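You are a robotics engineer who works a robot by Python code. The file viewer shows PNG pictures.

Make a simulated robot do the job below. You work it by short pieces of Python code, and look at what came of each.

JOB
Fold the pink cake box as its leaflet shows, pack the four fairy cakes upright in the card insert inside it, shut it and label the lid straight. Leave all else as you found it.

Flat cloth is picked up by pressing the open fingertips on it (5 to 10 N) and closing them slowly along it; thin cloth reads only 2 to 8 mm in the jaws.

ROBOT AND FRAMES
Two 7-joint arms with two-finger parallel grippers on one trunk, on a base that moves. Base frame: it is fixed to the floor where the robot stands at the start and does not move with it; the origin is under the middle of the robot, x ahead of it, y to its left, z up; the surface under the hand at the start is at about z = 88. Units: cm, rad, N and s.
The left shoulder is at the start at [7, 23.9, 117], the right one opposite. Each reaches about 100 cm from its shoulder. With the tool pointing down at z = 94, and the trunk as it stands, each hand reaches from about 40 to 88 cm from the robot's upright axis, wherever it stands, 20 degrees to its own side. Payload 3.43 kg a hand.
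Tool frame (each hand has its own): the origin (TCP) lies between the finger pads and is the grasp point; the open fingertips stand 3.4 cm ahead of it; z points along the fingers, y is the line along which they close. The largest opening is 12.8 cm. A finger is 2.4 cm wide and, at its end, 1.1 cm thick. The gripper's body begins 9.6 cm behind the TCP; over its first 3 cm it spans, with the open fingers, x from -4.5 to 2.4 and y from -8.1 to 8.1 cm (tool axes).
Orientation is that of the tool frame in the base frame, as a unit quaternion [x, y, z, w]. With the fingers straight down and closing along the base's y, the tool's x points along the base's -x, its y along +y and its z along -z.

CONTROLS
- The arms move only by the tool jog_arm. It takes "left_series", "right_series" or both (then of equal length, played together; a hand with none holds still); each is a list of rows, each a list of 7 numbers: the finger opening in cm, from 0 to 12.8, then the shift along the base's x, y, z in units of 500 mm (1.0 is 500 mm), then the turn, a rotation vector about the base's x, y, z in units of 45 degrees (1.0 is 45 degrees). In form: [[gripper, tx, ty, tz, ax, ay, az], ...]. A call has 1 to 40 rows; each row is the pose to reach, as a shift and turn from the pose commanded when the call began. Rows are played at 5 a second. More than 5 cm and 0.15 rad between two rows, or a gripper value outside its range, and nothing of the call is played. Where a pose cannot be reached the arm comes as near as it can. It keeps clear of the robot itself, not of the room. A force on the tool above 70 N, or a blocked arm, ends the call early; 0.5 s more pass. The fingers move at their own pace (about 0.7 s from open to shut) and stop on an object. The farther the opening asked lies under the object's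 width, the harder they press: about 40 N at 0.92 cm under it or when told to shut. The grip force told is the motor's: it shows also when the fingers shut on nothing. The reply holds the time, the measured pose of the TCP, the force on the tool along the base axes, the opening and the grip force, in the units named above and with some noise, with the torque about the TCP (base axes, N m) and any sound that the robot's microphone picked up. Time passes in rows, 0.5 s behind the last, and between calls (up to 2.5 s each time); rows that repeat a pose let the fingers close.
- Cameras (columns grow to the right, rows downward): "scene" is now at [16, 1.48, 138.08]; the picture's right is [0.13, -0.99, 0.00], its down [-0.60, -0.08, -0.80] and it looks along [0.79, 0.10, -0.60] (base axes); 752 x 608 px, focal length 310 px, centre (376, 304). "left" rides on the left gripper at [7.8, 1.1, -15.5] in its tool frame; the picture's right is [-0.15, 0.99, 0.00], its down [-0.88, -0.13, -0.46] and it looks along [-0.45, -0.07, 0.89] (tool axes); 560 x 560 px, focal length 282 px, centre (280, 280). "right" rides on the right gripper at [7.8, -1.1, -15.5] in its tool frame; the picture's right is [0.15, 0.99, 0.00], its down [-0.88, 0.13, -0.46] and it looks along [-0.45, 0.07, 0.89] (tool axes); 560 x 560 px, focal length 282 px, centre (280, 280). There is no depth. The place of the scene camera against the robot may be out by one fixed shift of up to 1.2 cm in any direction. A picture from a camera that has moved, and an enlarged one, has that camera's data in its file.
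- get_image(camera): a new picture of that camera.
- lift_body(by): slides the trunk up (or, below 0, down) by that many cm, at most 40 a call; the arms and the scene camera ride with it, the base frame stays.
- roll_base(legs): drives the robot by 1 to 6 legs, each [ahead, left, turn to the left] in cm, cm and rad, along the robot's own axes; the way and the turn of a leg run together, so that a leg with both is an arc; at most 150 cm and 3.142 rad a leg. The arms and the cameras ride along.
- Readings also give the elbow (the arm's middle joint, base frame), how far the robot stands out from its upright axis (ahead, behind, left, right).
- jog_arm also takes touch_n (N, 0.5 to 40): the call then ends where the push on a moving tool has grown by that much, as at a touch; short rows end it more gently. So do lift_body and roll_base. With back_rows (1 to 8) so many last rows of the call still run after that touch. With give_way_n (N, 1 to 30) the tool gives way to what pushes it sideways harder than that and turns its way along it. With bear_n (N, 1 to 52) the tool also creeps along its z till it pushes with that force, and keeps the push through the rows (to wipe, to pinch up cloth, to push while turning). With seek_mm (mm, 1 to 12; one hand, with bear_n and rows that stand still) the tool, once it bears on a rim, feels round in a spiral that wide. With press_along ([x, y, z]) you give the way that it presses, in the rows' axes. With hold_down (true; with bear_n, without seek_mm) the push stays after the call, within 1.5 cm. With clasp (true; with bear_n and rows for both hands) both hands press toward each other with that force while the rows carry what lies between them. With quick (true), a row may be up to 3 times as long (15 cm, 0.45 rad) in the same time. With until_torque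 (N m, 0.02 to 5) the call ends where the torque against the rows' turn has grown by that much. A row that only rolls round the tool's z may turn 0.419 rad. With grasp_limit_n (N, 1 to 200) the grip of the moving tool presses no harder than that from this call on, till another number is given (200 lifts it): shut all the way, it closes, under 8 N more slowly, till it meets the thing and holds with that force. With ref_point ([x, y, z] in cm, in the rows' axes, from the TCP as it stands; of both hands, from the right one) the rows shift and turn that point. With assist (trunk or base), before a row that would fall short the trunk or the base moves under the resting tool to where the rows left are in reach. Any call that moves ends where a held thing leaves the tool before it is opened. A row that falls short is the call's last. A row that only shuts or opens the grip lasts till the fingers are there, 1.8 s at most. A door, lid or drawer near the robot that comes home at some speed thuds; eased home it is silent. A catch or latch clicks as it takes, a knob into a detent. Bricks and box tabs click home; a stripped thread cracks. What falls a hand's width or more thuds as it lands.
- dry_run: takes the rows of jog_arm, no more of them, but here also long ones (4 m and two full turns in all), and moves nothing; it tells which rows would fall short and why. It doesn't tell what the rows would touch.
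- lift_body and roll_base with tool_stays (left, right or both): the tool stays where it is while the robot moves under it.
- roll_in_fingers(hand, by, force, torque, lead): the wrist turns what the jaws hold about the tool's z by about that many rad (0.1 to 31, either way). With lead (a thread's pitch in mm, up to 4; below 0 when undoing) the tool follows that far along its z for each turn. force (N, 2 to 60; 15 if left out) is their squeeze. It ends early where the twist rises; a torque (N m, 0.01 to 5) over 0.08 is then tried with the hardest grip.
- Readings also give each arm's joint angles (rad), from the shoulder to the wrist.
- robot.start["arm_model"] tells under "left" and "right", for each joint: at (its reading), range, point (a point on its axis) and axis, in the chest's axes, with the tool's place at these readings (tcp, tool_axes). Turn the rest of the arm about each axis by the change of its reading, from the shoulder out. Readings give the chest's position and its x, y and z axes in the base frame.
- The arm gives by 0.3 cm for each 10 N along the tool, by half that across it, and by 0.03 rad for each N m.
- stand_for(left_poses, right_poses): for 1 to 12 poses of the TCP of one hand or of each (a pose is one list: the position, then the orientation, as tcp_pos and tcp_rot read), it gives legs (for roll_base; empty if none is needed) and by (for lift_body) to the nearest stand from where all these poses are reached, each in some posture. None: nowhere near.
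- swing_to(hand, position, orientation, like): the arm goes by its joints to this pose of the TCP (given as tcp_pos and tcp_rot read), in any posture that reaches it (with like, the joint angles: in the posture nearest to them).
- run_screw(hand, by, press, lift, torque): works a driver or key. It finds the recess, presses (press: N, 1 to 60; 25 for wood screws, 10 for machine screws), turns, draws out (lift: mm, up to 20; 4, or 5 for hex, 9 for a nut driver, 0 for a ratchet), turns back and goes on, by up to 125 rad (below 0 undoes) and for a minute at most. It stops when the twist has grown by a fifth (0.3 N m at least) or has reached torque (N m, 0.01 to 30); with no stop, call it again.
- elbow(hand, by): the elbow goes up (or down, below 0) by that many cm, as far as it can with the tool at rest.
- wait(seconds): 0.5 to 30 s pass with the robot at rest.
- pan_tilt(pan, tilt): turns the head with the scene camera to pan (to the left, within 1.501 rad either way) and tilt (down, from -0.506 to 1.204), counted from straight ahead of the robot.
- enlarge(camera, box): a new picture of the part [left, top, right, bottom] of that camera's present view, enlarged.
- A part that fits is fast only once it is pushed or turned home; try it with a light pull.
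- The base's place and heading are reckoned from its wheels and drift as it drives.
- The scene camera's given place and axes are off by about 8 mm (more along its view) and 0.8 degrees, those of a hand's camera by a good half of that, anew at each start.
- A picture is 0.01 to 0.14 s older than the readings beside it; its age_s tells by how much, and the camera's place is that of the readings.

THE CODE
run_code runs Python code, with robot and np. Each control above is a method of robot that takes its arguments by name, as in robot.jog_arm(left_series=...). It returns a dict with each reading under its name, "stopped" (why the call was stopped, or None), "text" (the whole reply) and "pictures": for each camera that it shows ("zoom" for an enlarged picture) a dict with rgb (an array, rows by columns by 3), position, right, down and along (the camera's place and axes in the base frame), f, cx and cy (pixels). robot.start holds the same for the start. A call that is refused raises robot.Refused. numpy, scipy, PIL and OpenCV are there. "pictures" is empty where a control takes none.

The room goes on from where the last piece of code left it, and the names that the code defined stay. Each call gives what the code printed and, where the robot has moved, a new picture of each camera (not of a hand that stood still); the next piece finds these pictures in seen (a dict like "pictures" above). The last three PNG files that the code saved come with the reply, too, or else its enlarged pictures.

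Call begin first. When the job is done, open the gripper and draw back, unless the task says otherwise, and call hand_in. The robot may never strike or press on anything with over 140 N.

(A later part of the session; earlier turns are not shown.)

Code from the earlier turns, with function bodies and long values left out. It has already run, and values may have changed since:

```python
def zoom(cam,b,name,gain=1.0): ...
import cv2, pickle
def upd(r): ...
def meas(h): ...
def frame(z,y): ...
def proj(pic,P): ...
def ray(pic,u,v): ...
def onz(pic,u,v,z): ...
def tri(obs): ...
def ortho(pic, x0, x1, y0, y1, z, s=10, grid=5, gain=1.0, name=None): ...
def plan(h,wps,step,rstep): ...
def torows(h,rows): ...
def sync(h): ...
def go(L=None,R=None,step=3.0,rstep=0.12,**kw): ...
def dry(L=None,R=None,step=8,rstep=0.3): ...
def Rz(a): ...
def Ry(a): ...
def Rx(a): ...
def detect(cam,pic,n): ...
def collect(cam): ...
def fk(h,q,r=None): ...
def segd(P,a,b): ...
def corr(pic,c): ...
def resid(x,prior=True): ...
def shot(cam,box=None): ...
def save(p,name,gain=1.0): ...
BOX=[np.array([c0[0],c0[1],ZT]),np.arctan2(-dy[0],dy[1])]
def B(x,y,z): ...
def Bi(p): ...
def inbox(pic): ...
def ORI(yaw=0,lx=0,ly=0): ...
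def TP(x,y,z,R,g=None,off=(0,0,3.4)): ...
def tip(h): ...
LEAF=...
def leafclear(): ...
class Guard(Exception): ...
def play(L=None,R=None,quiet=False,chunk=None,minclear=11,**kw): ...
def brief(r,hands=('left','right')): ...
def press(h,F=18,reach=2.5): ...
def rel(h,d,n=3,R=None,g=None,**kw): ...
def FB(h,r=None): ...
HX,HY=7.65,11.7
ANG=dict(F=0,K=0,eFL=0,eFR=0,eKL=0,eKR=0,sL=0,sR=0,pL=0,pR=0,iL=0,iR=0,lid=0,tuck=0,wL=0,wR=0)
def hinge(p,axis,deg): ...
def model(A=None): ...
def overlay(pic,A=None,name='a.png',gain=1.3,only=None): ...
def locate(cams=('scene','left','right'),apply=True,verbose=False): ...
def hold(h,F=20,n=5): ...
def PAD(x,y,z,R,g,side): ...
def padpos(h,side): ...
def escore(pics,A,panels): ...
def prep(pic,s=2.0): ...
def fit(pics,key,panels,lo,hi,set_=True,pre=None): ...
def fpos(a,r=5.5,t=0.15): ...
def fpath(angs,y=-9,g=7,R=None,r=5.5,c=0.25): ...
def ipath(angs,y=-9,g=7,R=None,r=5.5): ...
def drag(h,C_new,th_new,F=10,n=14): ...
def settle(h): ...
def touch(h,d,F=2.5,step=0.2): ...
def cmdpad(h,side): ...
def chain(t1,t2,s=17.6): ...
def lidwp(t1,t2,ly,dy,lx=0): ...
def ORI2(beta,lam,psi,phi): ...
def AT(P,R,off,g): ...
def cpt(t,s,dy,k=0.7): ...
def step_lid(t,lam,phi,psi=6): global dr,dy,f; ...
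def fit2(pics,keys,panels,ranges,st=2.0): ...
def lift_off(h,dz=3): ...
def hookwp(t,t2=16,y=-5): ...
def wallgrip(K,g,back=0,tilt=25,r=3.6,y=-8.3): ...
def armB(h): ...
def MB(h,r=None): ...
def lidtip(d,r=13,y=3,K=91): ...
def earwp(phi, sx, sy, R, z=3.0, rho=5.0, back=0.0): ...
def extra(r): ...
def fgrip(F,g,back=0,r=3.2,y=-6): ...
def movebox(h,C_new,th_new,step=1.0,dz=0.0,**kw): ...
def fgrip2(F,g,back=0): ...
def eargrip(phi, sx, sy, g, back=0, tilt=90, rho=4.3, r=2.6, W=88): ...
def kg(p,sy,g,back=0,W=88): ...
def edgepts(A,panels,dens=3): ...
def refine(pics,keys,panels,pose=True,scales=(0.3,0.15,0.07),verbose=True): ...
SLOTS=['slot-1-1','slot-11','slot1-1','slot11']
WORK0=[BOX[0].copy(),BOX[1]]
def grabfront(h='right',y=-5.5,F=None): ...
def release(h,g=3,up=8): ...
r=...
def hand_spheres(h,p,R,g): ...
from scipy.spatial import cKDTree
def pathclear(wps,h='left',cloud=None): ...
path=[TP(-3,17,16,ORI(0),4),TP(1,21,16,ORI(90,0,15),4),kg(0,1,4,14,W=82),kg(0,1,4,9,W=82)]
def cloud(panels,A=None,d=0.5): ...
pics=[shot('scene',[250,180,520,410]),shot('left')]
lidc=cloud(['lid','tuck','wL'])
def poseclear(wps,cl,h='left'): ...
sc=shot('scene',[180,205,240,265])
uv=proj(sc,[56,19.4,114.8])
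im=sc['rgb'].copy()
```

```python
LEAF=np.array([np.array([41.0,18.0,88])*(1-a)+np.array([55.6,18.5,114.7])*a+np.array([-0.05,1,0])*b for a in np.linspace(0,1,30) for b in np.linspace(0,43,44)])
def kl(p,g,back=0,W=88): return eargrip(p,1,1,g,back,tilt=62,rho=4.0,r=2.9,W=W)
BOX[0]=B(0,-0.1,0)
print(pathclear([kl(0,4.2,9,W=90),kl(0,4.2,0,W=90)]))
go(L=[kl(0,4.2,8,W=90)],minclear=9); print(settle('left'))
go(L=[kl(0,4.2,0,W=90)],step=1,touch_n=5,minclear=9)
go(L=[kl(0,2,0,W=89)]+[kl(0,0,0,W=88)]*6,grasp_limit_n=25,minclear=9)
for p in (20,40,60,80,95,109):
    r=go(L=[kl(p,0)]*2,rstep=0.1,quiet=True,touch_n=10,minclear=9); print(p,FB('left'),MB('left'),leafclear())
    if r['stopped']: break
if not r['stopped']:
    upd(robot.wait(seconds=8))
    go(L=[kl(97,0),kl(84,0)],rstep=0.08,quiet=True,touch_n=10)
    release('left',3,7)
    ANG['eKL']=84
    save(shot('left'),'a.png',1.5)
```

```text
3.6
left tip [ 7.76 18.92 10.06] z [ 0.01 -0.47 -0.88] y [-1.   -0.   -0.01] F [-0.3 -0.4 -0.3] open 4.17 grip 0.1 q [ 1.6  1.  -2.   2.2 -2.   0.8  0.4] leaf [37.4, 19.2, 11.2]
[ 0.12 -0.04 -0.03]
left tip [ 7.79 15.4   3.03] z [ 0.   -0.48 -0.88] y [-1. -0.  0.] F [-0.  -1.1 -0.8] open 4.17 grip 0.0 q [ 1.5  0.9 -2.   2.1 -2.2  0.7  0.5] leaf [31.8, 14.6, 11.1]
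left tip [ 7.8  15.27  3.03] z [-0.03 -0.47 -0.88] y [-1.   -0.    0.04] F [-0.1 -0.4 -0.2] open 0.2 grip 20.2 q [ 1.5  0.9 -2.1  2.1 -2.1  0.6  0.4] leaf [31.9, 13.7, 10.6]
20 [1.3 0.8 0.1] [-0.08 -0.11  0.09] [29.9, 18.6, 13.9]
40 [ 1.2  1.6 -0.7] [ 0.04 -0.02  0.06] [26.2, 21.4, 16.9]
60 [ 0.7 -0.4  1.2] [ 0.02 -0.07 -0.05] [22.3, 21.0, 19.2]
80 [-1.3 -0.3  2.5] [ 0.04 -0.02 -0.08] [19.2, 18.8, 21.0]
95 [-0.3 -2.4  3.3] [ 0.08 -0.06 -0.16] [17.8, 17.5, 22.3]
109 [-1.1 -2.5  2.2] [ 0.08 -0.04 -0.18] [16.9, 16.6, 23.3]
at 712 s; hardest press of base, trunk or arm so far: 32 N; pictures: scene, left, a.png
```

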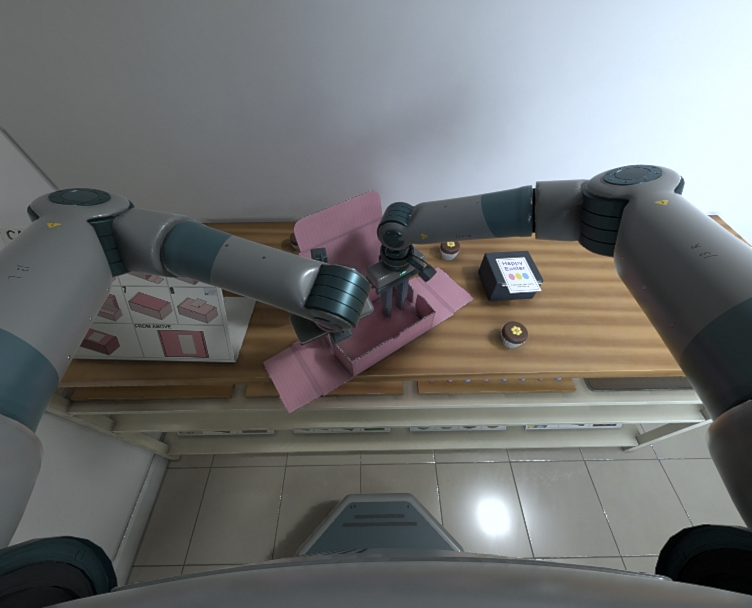

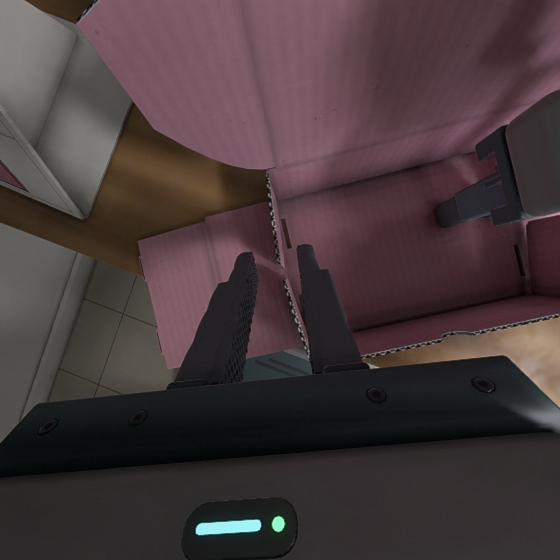

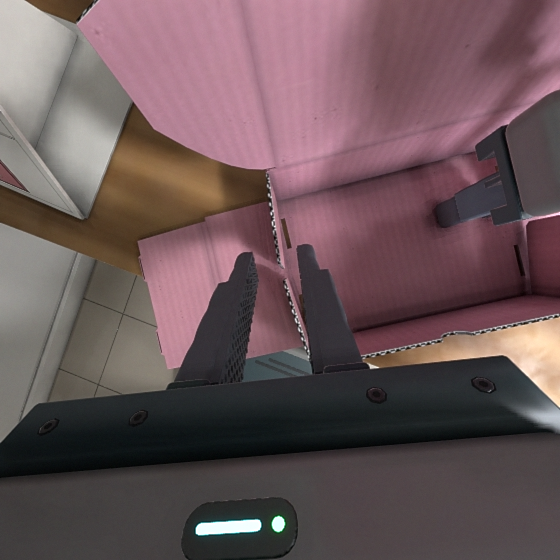

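```python
go(L=[TP(-4,18,17,ORI(130,-5,5),0),TP(-4,22,17,ORI(30,0,10),0),TP(-4,24,15,ORI(0,0,25),0)],quiet=True)
lift_off('right',3)
pics=[shot('scene',[250,180,520,420]),shot('left'),shot('right')]
ANG.update(F=90,K=82,eFL=86,eKL=84)
locate()
refine(pics,['K','lid','F','eFL','eKL','eKR','eFR'],SLOTS+['iL','iR','eKL','wL','wR','tuck','F','eFL','eKR','eFR'])
go(R=[TP(0,-3,3,ORI(0),5),TP(0,-3,1.3,ORI(0),5)],quiet=True); touch('right',[0,0,-2]); hold('right',25)
def SP(sy,u,z,lam,x=-3.5,g=0):
    """inner finger's back tip corner at u (inward of the side crease), z; hand leans outward by lam"""
    R=ORI(0,0,sy*lam)
    return (B(x,sy*(HY-u),z)-R.apply([0,-sy*(g/2+1.1),3.4]),R,g)
path=[SP(1,-17.5,6,45),SP(1,-17.5,-2.8,45),SP(1,-12.8,-2.8,45),SP(1,-12.3,1,45),SP(1,-8,9,40),SP(1,1,12,25)]
print(pathclear(path)); dry(L=path)
overlay(pics[0],name='a.png')
```

```text
| left hand out of reach, approached as far as the arm can: row 4 (row 4: joint 4 at its end (1 is at the shoulder); short by 0.7 cm and 0.105 rad)
  ! left off by 0.88 cm 0.106 rad
left tip [-3.88 21.87 17.06] z [-0.01 -0.17 -0.98] y [-0.49  0.86 -0.15] F [-0.  -0.5  0. ] open 0.0 grip 9.5 q [ 1.7  0.8 -1.8  2.5 -1.8  1.3 -0.3] leaf [33.3, 30.6, 22.8]
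Traceback (most recent call last):
  File "code68", line 2, in <module>
    go(L=[TP(-4,18,17,ORI(130,-5,5),0),TP(-4,22,17,ORI(30,0,10),0),TP(-4,24,15,ORI(0,0,25),0)],quiet=True)
    ~~^^^^^^^^^^^^^^^^^^^^^^^^^^^^^^^^^^^^^^^^^^^^^^^^^^^^^^^^^^^^^^^^^^^^^^^^^^^^^^^^^^^^^^^^^^^^^^^^^^^^
  File "code6", line 65, in go
    return play(plan('left',L,step,rstep) if L else None, plan('right',R,step,rstep) if R else None,**kw)
  File "code16", line 46, in play
    if bad: brief(r,list(seq)); raise Guard('fell short')
                                ^^^^^^^^^^^^^^^^^^^^^^^^^
Guard: fell short
at 721 s; hardest press of base, trunk or arm so far: 32 N; pictures: scene, left
```

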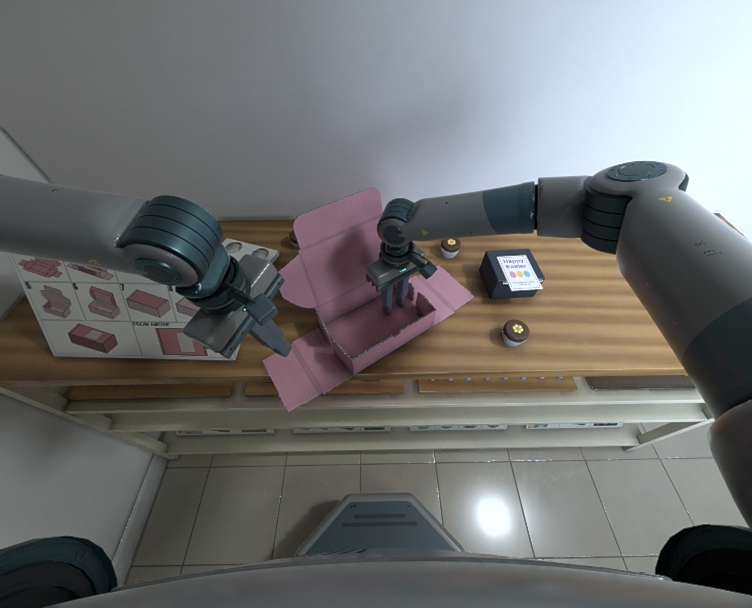

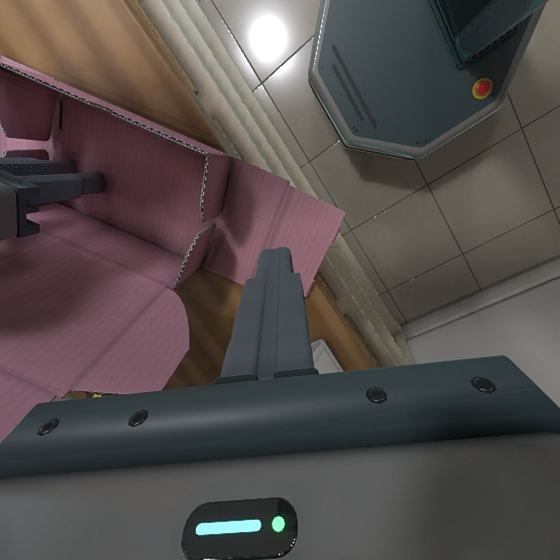

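```python
lift_off('right',4); go(R=[TP(0,-4,12,ORI(0),5)],quiet=True)
r=upd(robot.roll_base(legs=[[-11,0,0]])); print(extra(r),r['robot x, y, heading']); settle('left'); settle('right')
print(tip('left'),tip('right'))
go(L=[TP(-4,22,20,ORI(0,0,15),0)],R=[TP(0,-6,14,ORI(-10),5)])
pics=[shot('scene',[250,180,520,420]),shot('left'),shot('right')]
ANG.update(F=90,K=82,eFL=86,eKL=84)
locate()
refine(pics,['K','lid','F','eFL','eKL','eKR','eFR'],SLOTS+['iL','iR','eKL','wL','wR','tuck','F','eFL','eKR','eFR'])
def SP(sy,u,z,lam,x=-3.5,g=0):
    """inner finger's back tip corner at u (inward of the side crease), z; hand leans outward by lam"""
    R=ORI(0,0,sy*lam)
    return (B(x,sy*(HY-u),z)-R.apply([0,-sy*(g/2+1.1),3.4]),R,g)
path=[SP(1,-17.5,6,45),SP(1,-17.5,-2.8,45),SP(1,-12.8,-2.8,45),SP(1,-12.3,1,45),SP(1,-8,9,40),SP(1,1,12,25)]
print(pathclear(path)); dry(L=path)
overlay(pics[0],name='a.png'); overlay(pics[1],name='b.png')
```

```text
[] [-14.01, -20.31, 0.086]
[-12.74  27.86  16.97] [-8.76  2.07 12.06]
left tip [-4.07 22.1  19.9 ] z [-0.   -0.26 -0.97] y [-0.    0.97 -0.26] F [0.8 0.9 0.3] open 0.0 grip 10.0 q [ 1.7  0.9 -1.8  2.3 -1.7  1.2 -1.1] leaf [43.3, 34.1, 23.9]
right tip [-0.19 -6.09 13.94] z [-0. -0. -1.] y [ 0.18  0.98 -0.  ] F [-0.7  0.4 -0.3] open 4.96 grip 0.0 q [ 1.6  0.3 -1.7  1.3 -1.5  1.4 -2.5] 
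shift [ 0.07 -0.14] turn deg -0.54 n 3 err 0.15
refine [-0.05  0.09  0.  ] {'K': 85.9, 'lid': -9.6, 'F': 89.3, 'eFL': 84.9, 'eKL': 85.1, 'eKR': 82.6, 'eFR': 84.0}
12.7
every row is in reach
at 730 s; hardest press of base, trunk or arm so far: 32 N; pictures: scene, right, left, a.png, b.png
```

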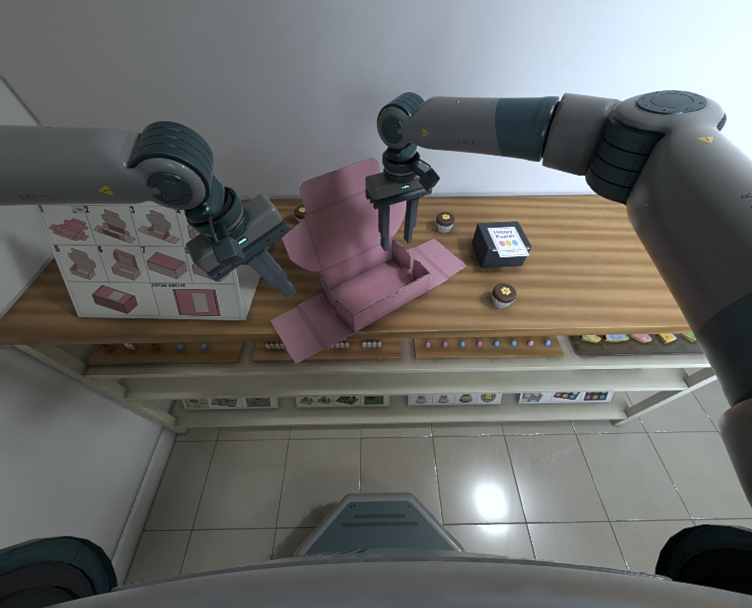

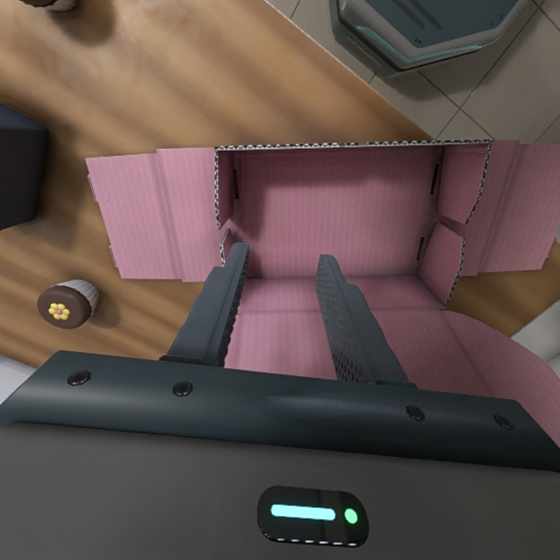

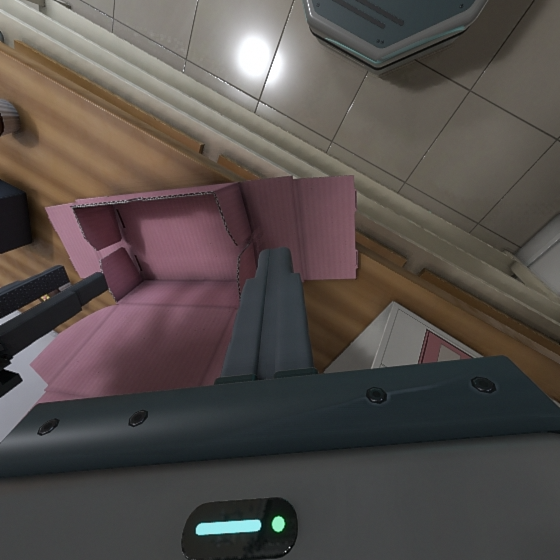

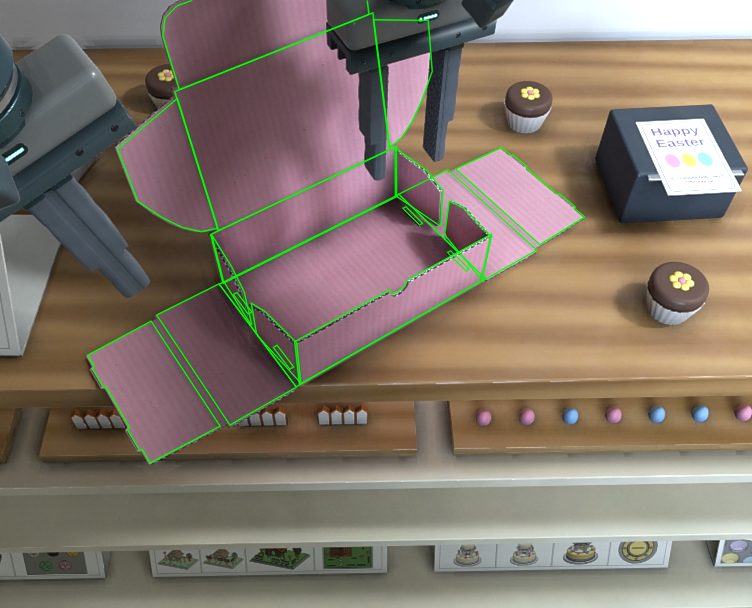

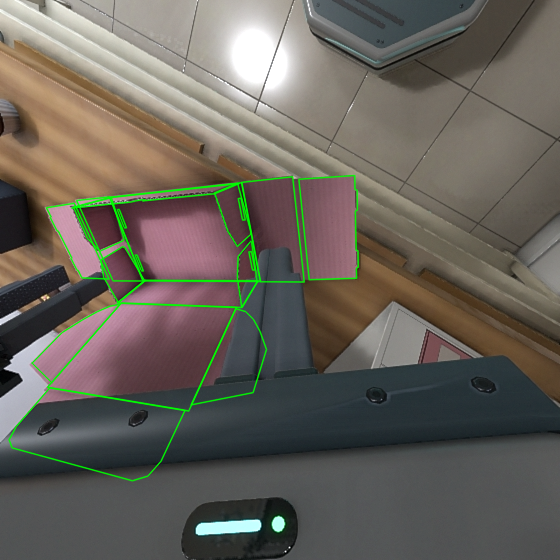

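```python
go(R=[TP(0,-3,8,ORI(0),5),TP(0,-3,1.3,ORI(0),5)],quiet=True); touch('right',[0,0,-2]); hold('right',25)
X=-4
go(L=[SP(1,-18,7,45,X),SP(1,-18,-2.8,45,X)]); print(settle('left'))
r=go(L=[SP(1,-13.2,-2.8,45,X),SP(1,-12.8,-1,45,X)],step=0.8,touch_n=8)
def sidearc(sy,a,X,r=12.5,lam=None):
    lam=lam if lam is not None else np.interp(a,[0,40,100],[45,45,25])
    return SP(sy,-r*np.cos(np.radians(a)),0.12+r*np.sin(np.radians(a)),lam,X)
for aa in ([3,10,18],[26,35,45],[55,65,75]):
    r=go(L=[sidearc(1,a,X) for a in aa],step=1.2,touch_n=8)
    if r['stopped']: break
ANG.update(sL=65,pL=10,iL=10)
pics=[shot('scene',[250,180,520,420]),shot('right')]
refine(pics,['sL','pL','iL'],['sL','iL'],pose=False)
overlay(pics[0],name='a.png'); overlay(pics[1],name='b.png')
```

```text
| stopped in row 8 (right hand): touch
[]
right tip [-0.15 -2.91  0.3 ] z [ 0.  0. -1.] y [0. 1. 0.] F [-5.1 -1.4 25.9] open 4.95 grip 0.0 q [ 1.4  0.2 -1.8  1.2 -1.6  1.3 -2.7] 
left tip [-4.05 30.46 -3.51] z [ 0.   -0.71 -0.7 ] y [-0.    0.7  -0.71] F [0.4 0.8 0. ] open 0.0 grip 10.0 q [ 1.   1.2 -1.8  2.1 -2.6  0.3 -1.2] leaf [50.4, 27.5, 15.2]
[-0.06 -0.02  0.01]
left tip [-4.09 25.31 -1.8 ] z [ 0.   -0.71 -0.7 ] y [-0.    0.7  -0.71] F [ 0.9  4.6 -1. ] open 0.0 grip 9.9 q [ 1.   1.1 -1.7  2.1 -2.6  0.4 -1.1] leaf [46.9, 25.8, 15.6]
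left tip [-4.06 24.4   3.23] z [ 0.   -0.71 -0.7 ] y [-0.    0.7  -0.71] F [-0.6  1.  -1.1] open 0.0 grip 9.7 q [ 1.1  1.2 -1.7  2.2 -2.4  0.5 -1.2] leaf [47.6, 27.6, 17.1]
left tip [-3.98 21.37  7.98] z [-0.   -0.69 -0.73] y [ 0.    0.73 -0.69] F [-0.4  1.2 -0.1] open 0.0 grip 9.6 q [ 1.2  1.1 -1.7  2.3 -2.3  0.6 -1.2] leaf [45.9, 28.4, 19.5]
left tip [-4.15 15.88 11.51] z [ 0.   -0.55 -0.84] y [-0.    0.84 -0.55] F [ 0.1  0.7 -0.3] open 0.0 grip 9.6 q [ 1.4  0.9 -1.7  2.2 -2.1  0.9 -1.1] leaf [39.5, 28.4, 22.7]
refine [0. 0. 0.] {'sL': 65.7, 'pL': 11.4, 'iL': 10.0}
at 755 s; hardest press of base, trunk or arm so far: 32 N; pictures: scene, right, left, a.png, b.png
```

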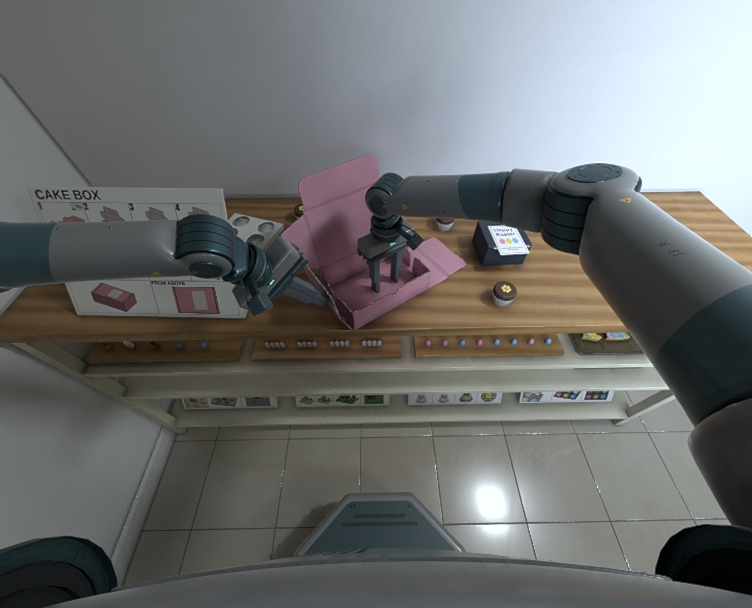

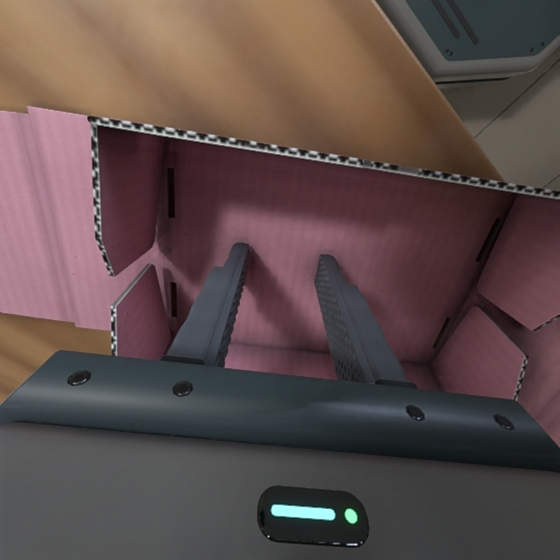

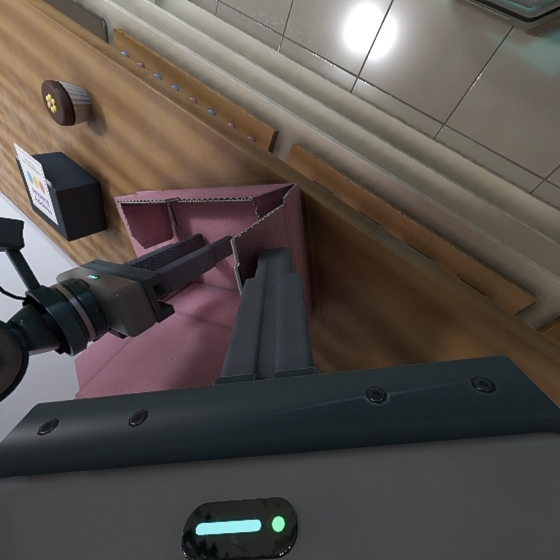

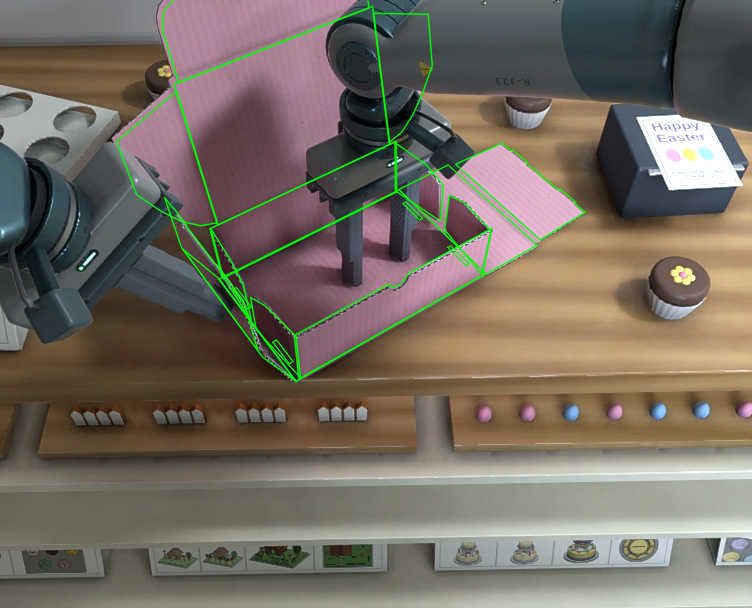

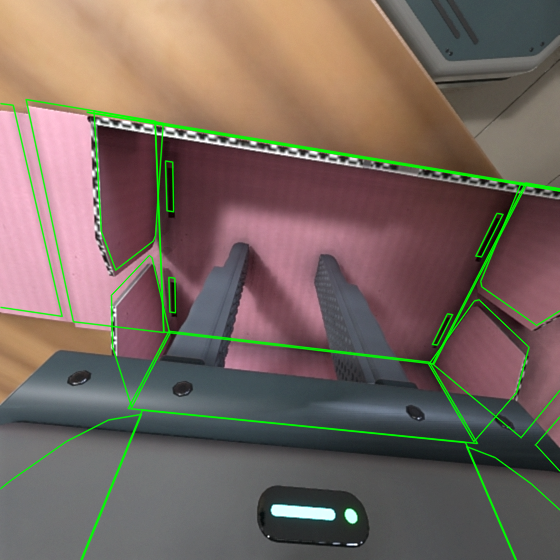

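```python
for aa in ([85,92],[98,98],[102,102]):
    r=go(L=[sidearc(1,a,X) for a in aa],step=1.0,touch_n=8)
    if r['stopped']: break
save(shot('left'),'a.png',1.5)
upd(robot.wait(seconds=15)); print(FB('left'))
go(L=[sidearc(1,a,X) for a in (90,75,62,52)]+[SP(1,-11,14,25,X),TP(-4,24,24,ORI(0,0,10),0)],step=1.5,quiet=True)
ANG.update(sL=70,pL=8,iL=8)
pics=[shot('scene',[250,180,520,420]),shot('left')]
fit2(pics,['sL','pL'],['sL','iL'],[(56,90),(-8,24)])
overlay(pics[0],name='b.png'); overlay(pics[1],name='c.png')
```

```text
left tip [-3.98 12.24 12.06] z [-0.   -0.46 -0.89] y [-0.    0.89 -0.46] F [0.6 1.4 0.6] open 0.0 grip 9.1 q [ 1.5  0.8 -1.7  2.1 -2.   1.  -1.1] leaf [36.1, 27.9, 24.7]
left tip [-4.04 11.05 11.95] z [ 0.   -0.43 -0.9 ] y [-0.    0.9  -0.43] F [-0.9  2.  -0.1] open 0.0 grip 10.0 q [ 1.5  0.7 -1.7  2.1 -1.9  1.  -1.1] leaf [35.1, 27.6, 25.4]
left tip [-4.04 10.13 11.82] z [-0.   -0.41 -0.91] y [-0.    0.91 -0.41] F [ 0.9  2.4 -0.7] open 0.0 grip 9.6 q [ 1.5  0.7 -1.7  2.1 -1.9  1.  -1.1] leaf [34.4, 27.4, 25.9]
[ 0.6  1.5 -0.1]
['sL', 'pL'] [(22.5, (64.0, 8.0)), (22.2, (64.0, 10.0)), (22.2, (70.0, -2.0)), (22.1, (64.0, 6.0))]
at 782 s; hardest press of base, trunk or arm so far: 32 N; pictures: scene, left, a.png, b.png, c.png
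```

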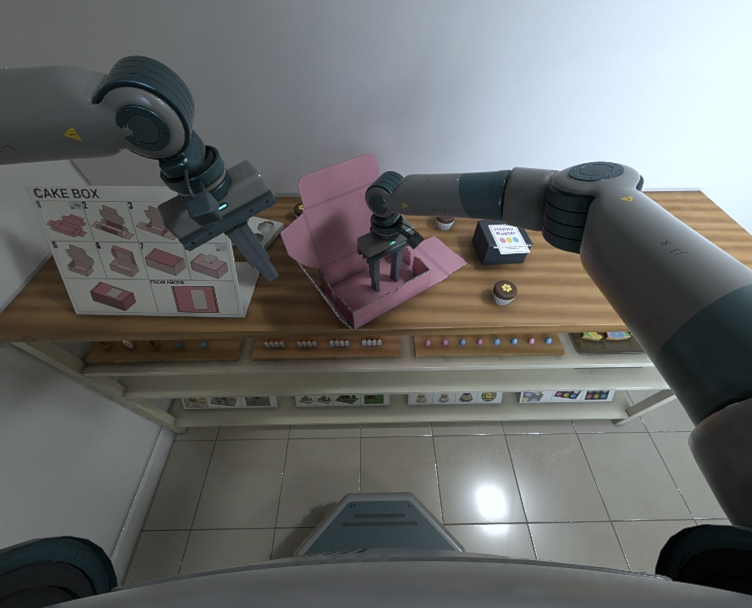

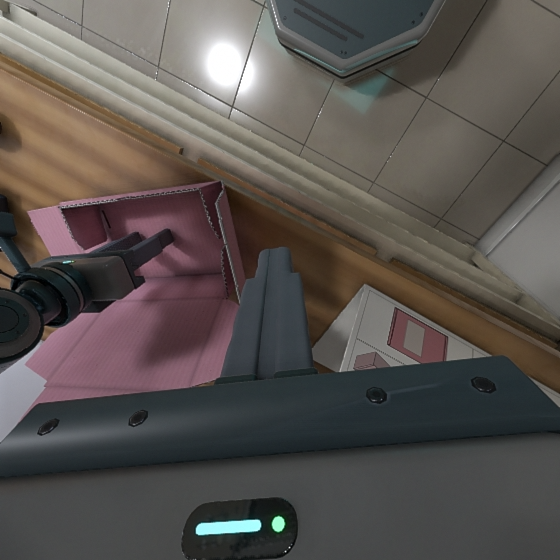

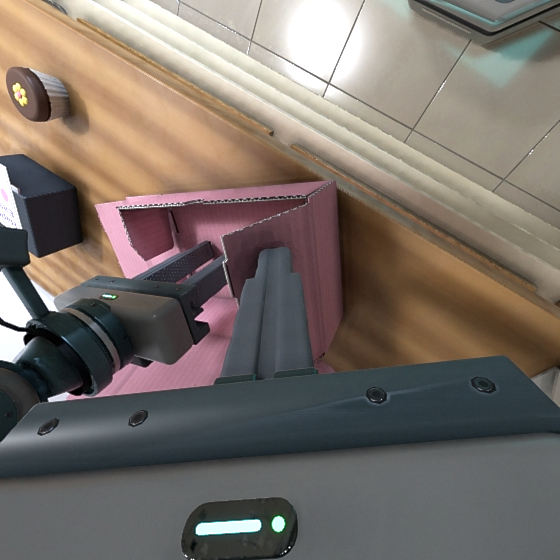

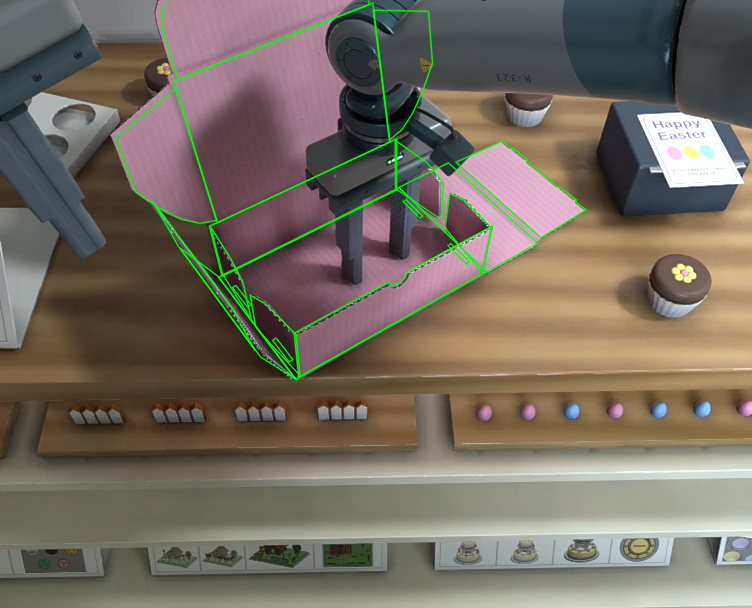

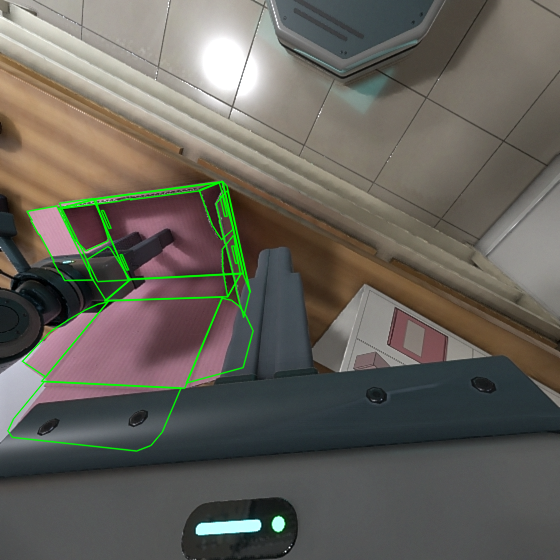

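```python
def W0(x,y,z=0): return WORK0[0]+Rz(WORK0[1]).apply([x,y,z])
lift_off('right',4); go(R=[TP(-1,-4,11,ORI(0),4),TP(-6,-5.5,13,ORI(-60),4)],quiet=True)
locate()
grabfront(F=89)
movebox('right',W0(1,3),WORK0[1]+np.radians(10))
movebox('right',W0(-2.5,3),WORK0[1]-np.radians(25))
release('right',3,7)
go(R=[TP(-5,-18,16,ORI(-30,0,-10),0)],L=[TP(0,6,24,ORI(10),5)],quiet=True)
locate()
pics=[shot('scene',[250,150,520,400]),shot('left'),shot('right')]
refine(pics,['K','lid','F','eKR','eFR','sL','pL'],SLOTS+['iL','iR','wL','wR','tuck','F','eKR','eFR','sL'])
overlay(pics[0],name='a.png'); overlay(pics[2],name='b.png')
X=-4.5
path=[SP(-1,-18,7,45,X),SP(-1,-18,-2.8,45,X),SP(-1,-12.8,-2.8,45,X),SP(-1,-12.3,1,45,X),SP(-1,-8,9,40,X),SP(-1,1,12,25,X)]
dry(R=path)
```

```text
shift [-0.08 -0.01] turn deg -0.09 n 3 err 0.09
right tip [-7.71 -5.51  3.25] z [ 0.01 -0.   -1.  ] y [1.   0.   0.01] F [-0.5  0.3  0.4] open 0.24 grip 24.2 q [ 1.4  0.4 -1.8  1.6 -1.7  1.3 -1. ] 
right tip [-7.6  -5.62  3.17] z [ 0.02 -0.   -1.  ] y [1.   0.   0.02] F [ 0.   0.  -0.6] open 0.24 grip 24.7 q [ 1.4  0.3 -1.8  1.6 -1.8  1.3 -0.4] 
right tip [-7.71 -5.54  3.29] z [ 0.01 -0.   -1.  ] y [1.   0.   0.01] F [ 1.  -0.4  0.3] open 0.24 grip 24.8 q [ 1.4  0.2 -1.8  1.8 -1.8  1.4  0.4] 
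shift [-0.11 -0.18] turn deg 0.44 n 5 err 0.17
refine [ 0.    0.   -0.27] {'K': 81.2, 'lid': -12.5, 'F': 87.9, 'eKR': 84.8, 'eFR': 81.9, 'sL': 62.6, 'pL': 5.8}
every row is in reach
at 812 s; hardest press of base, trunk or arm so far: 32 N; pictures: scene, right, left, a.png, b.png
```

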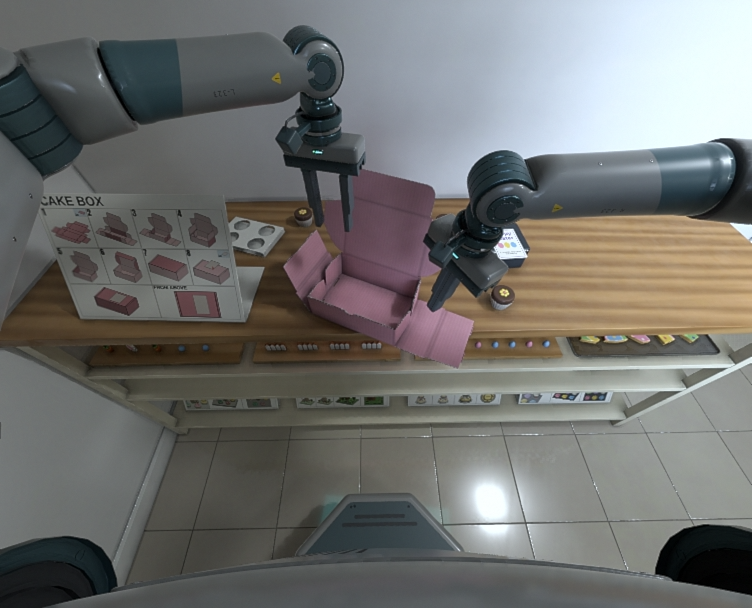

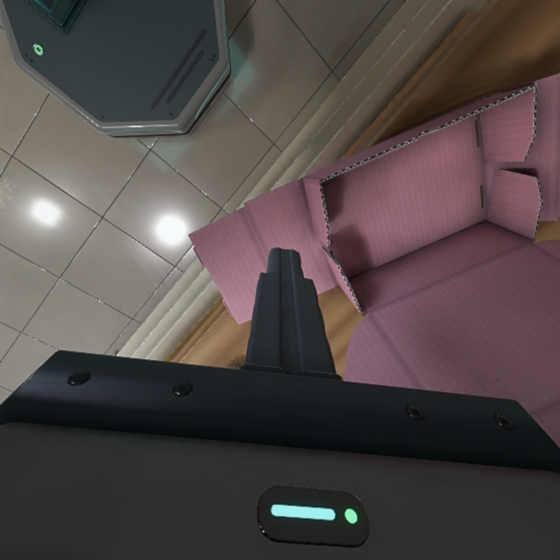

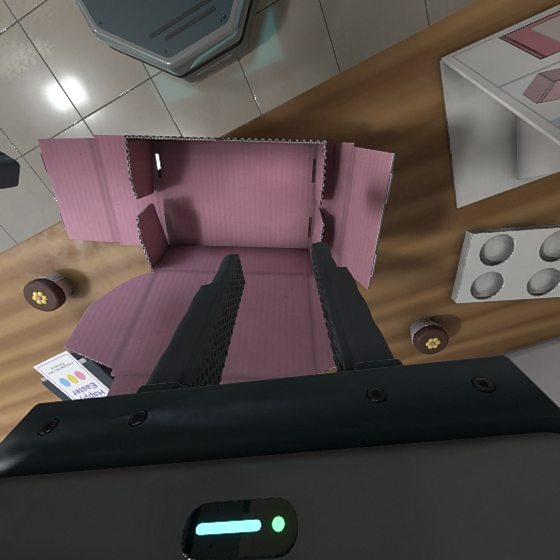

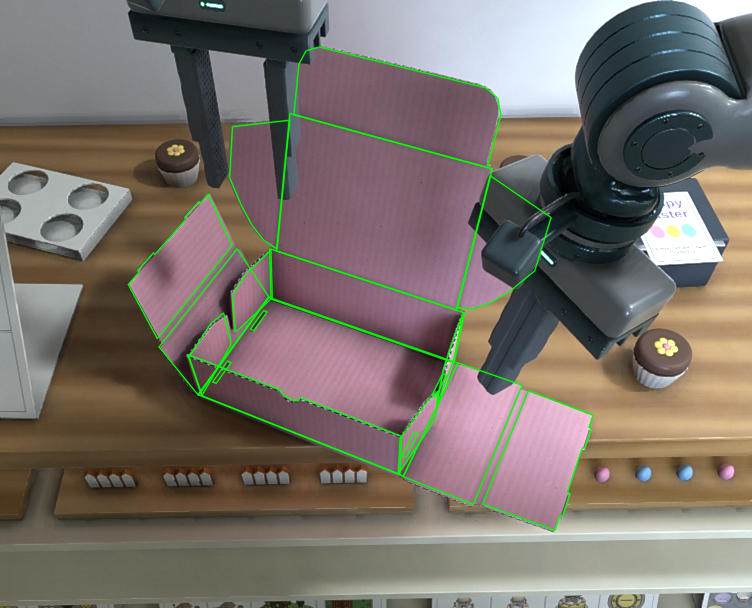

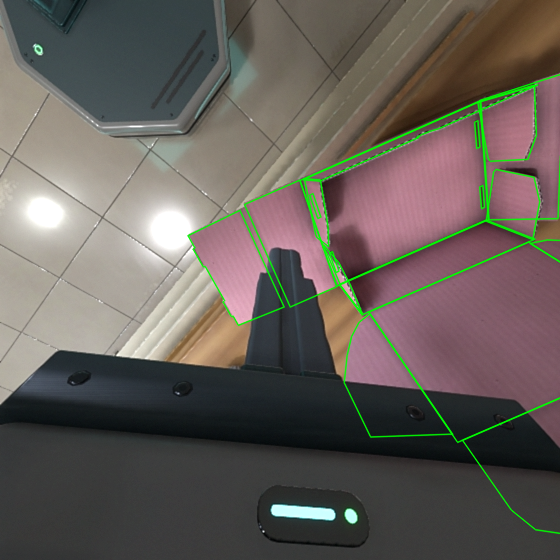

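```python
go(L=[TP(1.5,2.5,12,ORI(0),5),TP(1.5,2.5,1.3,ORI(0),5)]); touch('left',[0,0,-2]); hold('left',25)
X=-3
go(R=[SP(-1,-18,8,45,X),SP(-1,-18,-2.8,45,X)]); print(settle('right'))
r=go(R=[SP(-1,-13.8,-2.8,45,X),SP(-1,-13.0,-1,45,X)],step=0.8,touch_n=8)
for aa in ([3,10,18],[26,35,45],[55,65,75],[85,92],[98,98],[103,103]):
    r=go(R=[sidearc(-1,a,X) for a in aa],step=1.2,touch_n=8)
    if r['stopped']: break
save(shot('scene',[280,200,480,380]),'a.png',1.4)
if not r['stopped']:
    upd(robot.wait(seconds=15))
    go(R=[sidearc(-1,a,X) for a in (90,75,62,52)]+[SP(-1,-11,14,25,X),TP(-4,-24,24,ORI(0,0,-10),0)],step=1.5,quiet=True)
    ANG.update(sR=65,pR=7,iR=7)
    pics=[shot('scene',[250,180,520,420]),shot('right')]
    refine(pics,['sR','pR'],['sR','iR'],pose=False)
    overlay(pics[0],name='b.png'); overlay(pics[1],name='c.png')
```

```text
left tip [1.57 2.52 1.27] z [-0.    0.01 -1.  ] y [0.   1.   0.01] F [-0.4  0.4  0. ] open 5.0 grip 0.1 q [ 1.4  0.3 -1.8  1.4 -1.7  1.3 -2.4] leaf [27.1, 22.4, 28.1]
  | stopped in row 7 (left hand): touch
[]
left tip [1.61 2.57 0.14] z [ 0.  0. -1.] y [0. 1. 0.] F [-2.9  1.1 26.4] open 5.01 grip 0.1 q [ 1.4  0.3 -1.8  1.4 -1.7  1.3 -2.5] leaf [27.1, 22.3, 28.2]
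right tip [ -2.92 -30.49  -3.46] z [ 0.    0.71 -0.71] y [0.   0.71 0.71] F [-0.   0.6  0.1] open 0.0 grip 20.5 q [ 1.   1.2 -1.9  2.  -2.   0.2 -1.8] 
[ 0.08 -0.05  0.07]
right tip [ -3.21 -25.67  -2.07] z [ 0.    0.7  -0.71] y [0.   0.71 0.7 ] F [-1.  -6.5  0. ] open 0.0 grip 20.4 q [ 1.   1.1 -1.7  2.  -2.1  0.3 -1.6] 
right tip [ -3.12 -24.32   3.09] z [-0.    0.71 -0.71] y [0.   0.71 0.71] F [-0.6 -1.4 -1.3] open 0.0 grip 19.9 q [ 1.   1.1 -1.7  2.1 -2.1  0.4 -1.6] 
right tip [ -3.04 -21.3    8.14] z [ 0.    0.69 -0.73] y [-0.    0.73  0.69] F [ 0.4 -1.3 -0.3] open 0.0 grip 19.8 q [ 1.1  1.1 -1.6  2.2 -2.1  0.6 -1.5] 
right tip [ -3.13 -15.86  11.47] z [ 0.01  0.55 -0.83] y [0.   0.83 0.55] F [-0.  -0.2 -1. ] open 0.0 grip 20.5 q [ 1.3  0.9 -1.6  2.2 -2.   0.9 -1.3] 
right tip [ -3.14 -12.08  11.99] z [ 0.01  0.47 -0.88] y [0.   0.88 0.47] F [ 0.8 -0.8 -0.2] open 0.0 grip 20.4 q [ 1.3  0.7 -1.6  2.1 -2.   1.  -1.2] 
right tip [ -3.12 -10.88  11.91] z [ 0.    0.43 -0.9 ] y [0.   0.9  0.43] F [-1.5 -2.4 -1. ] open 0.0 grip 21.0 q [ 1.3  0.7 -1.6  2.1 -2.   1.1 -1.2] 
right tip [-3.1  -9.81 11.75] z [ 0.01  0.42 -0.91] y [0.   0.91 0.42] F [-0.3 -3.7 -1. ] open 0.0 grip 20.5 q [ 1.4  0.7 -1.6  2.1 -1.9  1.1 -1.2] 
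refine [0. 0. 0.] {'sR': 66.4, 'pR': 7.0}
at 858 s; hardest press of base, trunk or arm so far: 32 N; pictures: scene, right, left, a.png, b.png, c.png
```

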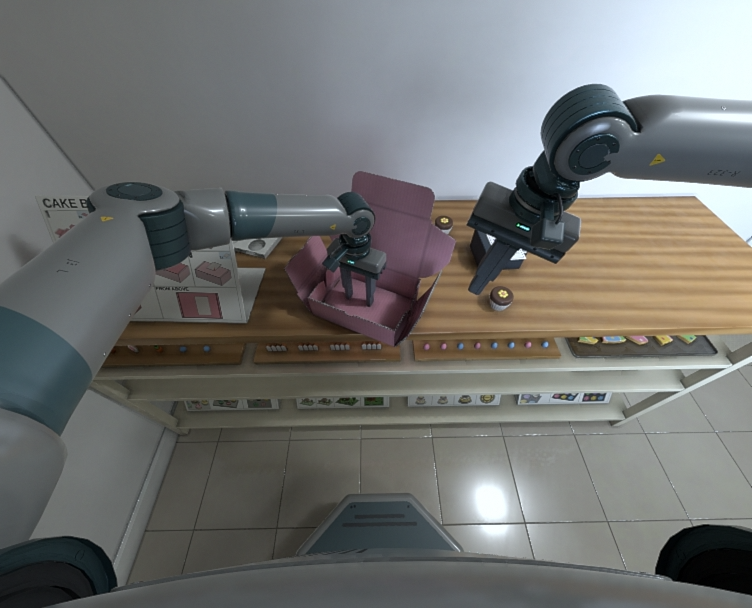

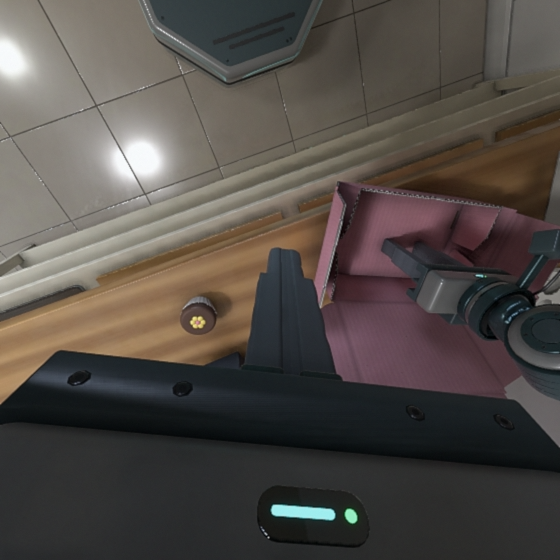

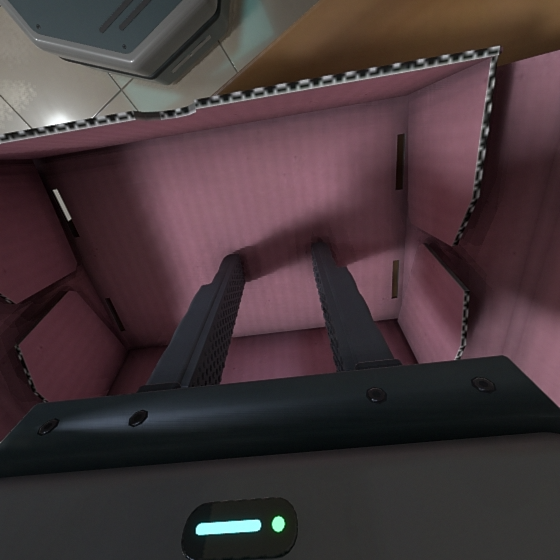

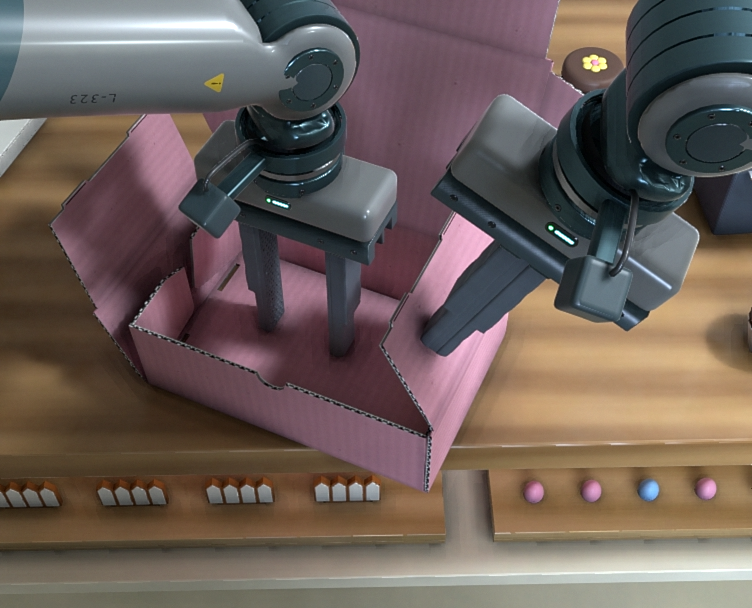

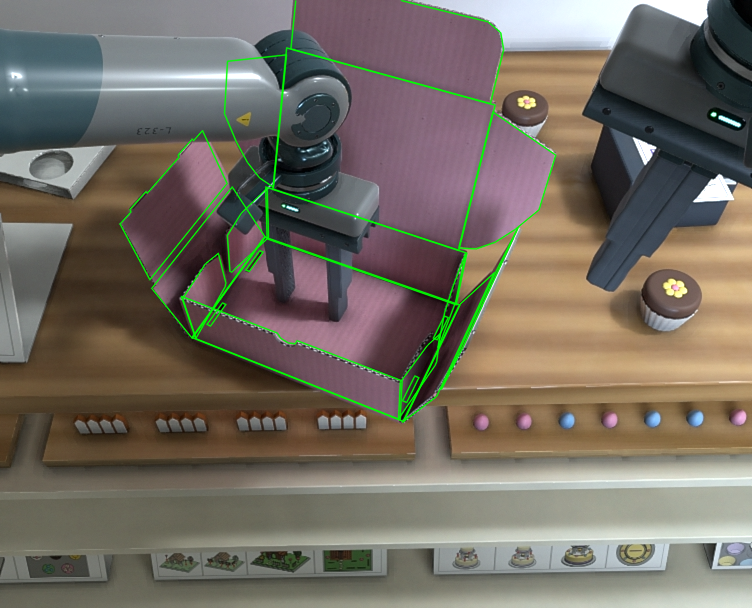

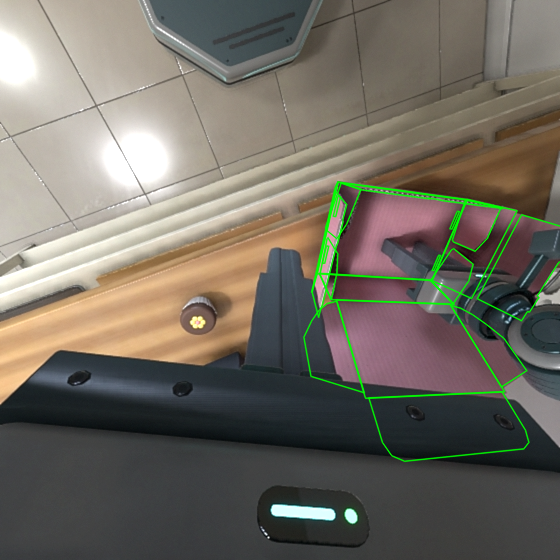

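```python
lift_off('left',4); go(L=[TP(0,3,12,ORI(0),5),TP(0,6,24,ORI(20),5)],quiet=True)
go(R=[TP(-9,-6,22,ORI(-90),4)],quiet=True)
locate()
grabfront(F=89,y=-4)
movebox('right',W0(1,0),WORK0[1]-np.radians(10))
movebox('right',W0(3,-6),0.092)
release('right',3,12)
go(R=[TP(-6,-16,22,ORI(0),6)],L=[TP(-3,12,24,ORI(0),5)],quiet=True)
r=upd(robot.roll_base(legs=[[10,-4,0]])); print(extra(r),r['robot x, y, heading']); settle('left'); settle('right')
go(R=[TP(-3,-17,20,ORI(0,0,-10),6)],L=[TP(-2,8,20,ORI(0),5)])
locate()
pics=[shot('scene',[270,150,500,400]),shot('left'),shot('right')]
refine(pics,['K','lid','F','eKR','eFR','sL','pL','sR','pR','eKL','eFL'],SLOTS+['iL','iR','wL','wR','tuck','F','eKR','eFR','sL','sR','eKL','eFL'])
overlay(pics[0],name='a.png'); overlay(pics[2],name='b.png')
```

```text
shift [-0.13  0.07] turn deg -0.06 n 5 err 0.1
right tip [-7.54 -3.95  3.36] z [ 0.02  0.   -1.  ] y [ 1.   -0.    0.02] F [ 0.1 -0.9  0.2] open 0.24 grip 24.5 q [ 1.4  0.2 -1.8  1.7 -1.8  1.3  0.4] 
right tip [-7.48 -4.12  3.38] z [ 0.02  0.   -1.  ] y [1.   0.   0.02] F [-0.7 -0.2 -0.1] open 0.24 grip 24.4 q [ 1.4  0.3 -1.8  1.7 -1.8  1.3  0. ] 
right tip [-7.49 -4.16  3.44] z [ 0.02  0.   -1.  ] y [ 1.   -0.    0.02] F [-0.4 -0.2 -0.1] open 0.24 grip 25.1 q [ 1.5  0.4 -1.9  1.7 -1.7  1.2 -0.3] 
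[] [-3.43, -23.05, 0.088]
left tip [-1.94  8.06 19.84] z [-0. -0. -1.] y [ 0.  1. -0.] F [-0.1 -0.1  0.7] open 4.99 grip 0.1 q [ 1.7  0.4 -1.7  1.8 -1.5  1.5 -1.7] leaf [28.3, 27.1, 30.9]
right tip [ -2.94 -16.92  19.88] z [-0.    0.17 -0.99] y [0.   0.99 0.17] F [ 0.3 -0.5 -0.3] open 6.01 grip 0.0 q [ 1.6  0.8 -1.6  2.  -1.5  1.4 -2. ] 
shift [-0.12  0.03] turn deg 0.02 n 4 err 0.11
refine [0.09 0.   0.14] {'K': 81.2, 'lid': -11.4, 'F': 84.7, 'eKR': 82.6, 'eFR': 89.1, 'sL': 64.0, 'pL': 4.4, 'sR': 65.7, 'pR': 7.0, 'eKL': 84.4, 'eFL': 89.2}
at 893 s; hardest press of base, trunk or arm so far: 32 N; pictures: scene, right, left, a.png, b.png
```

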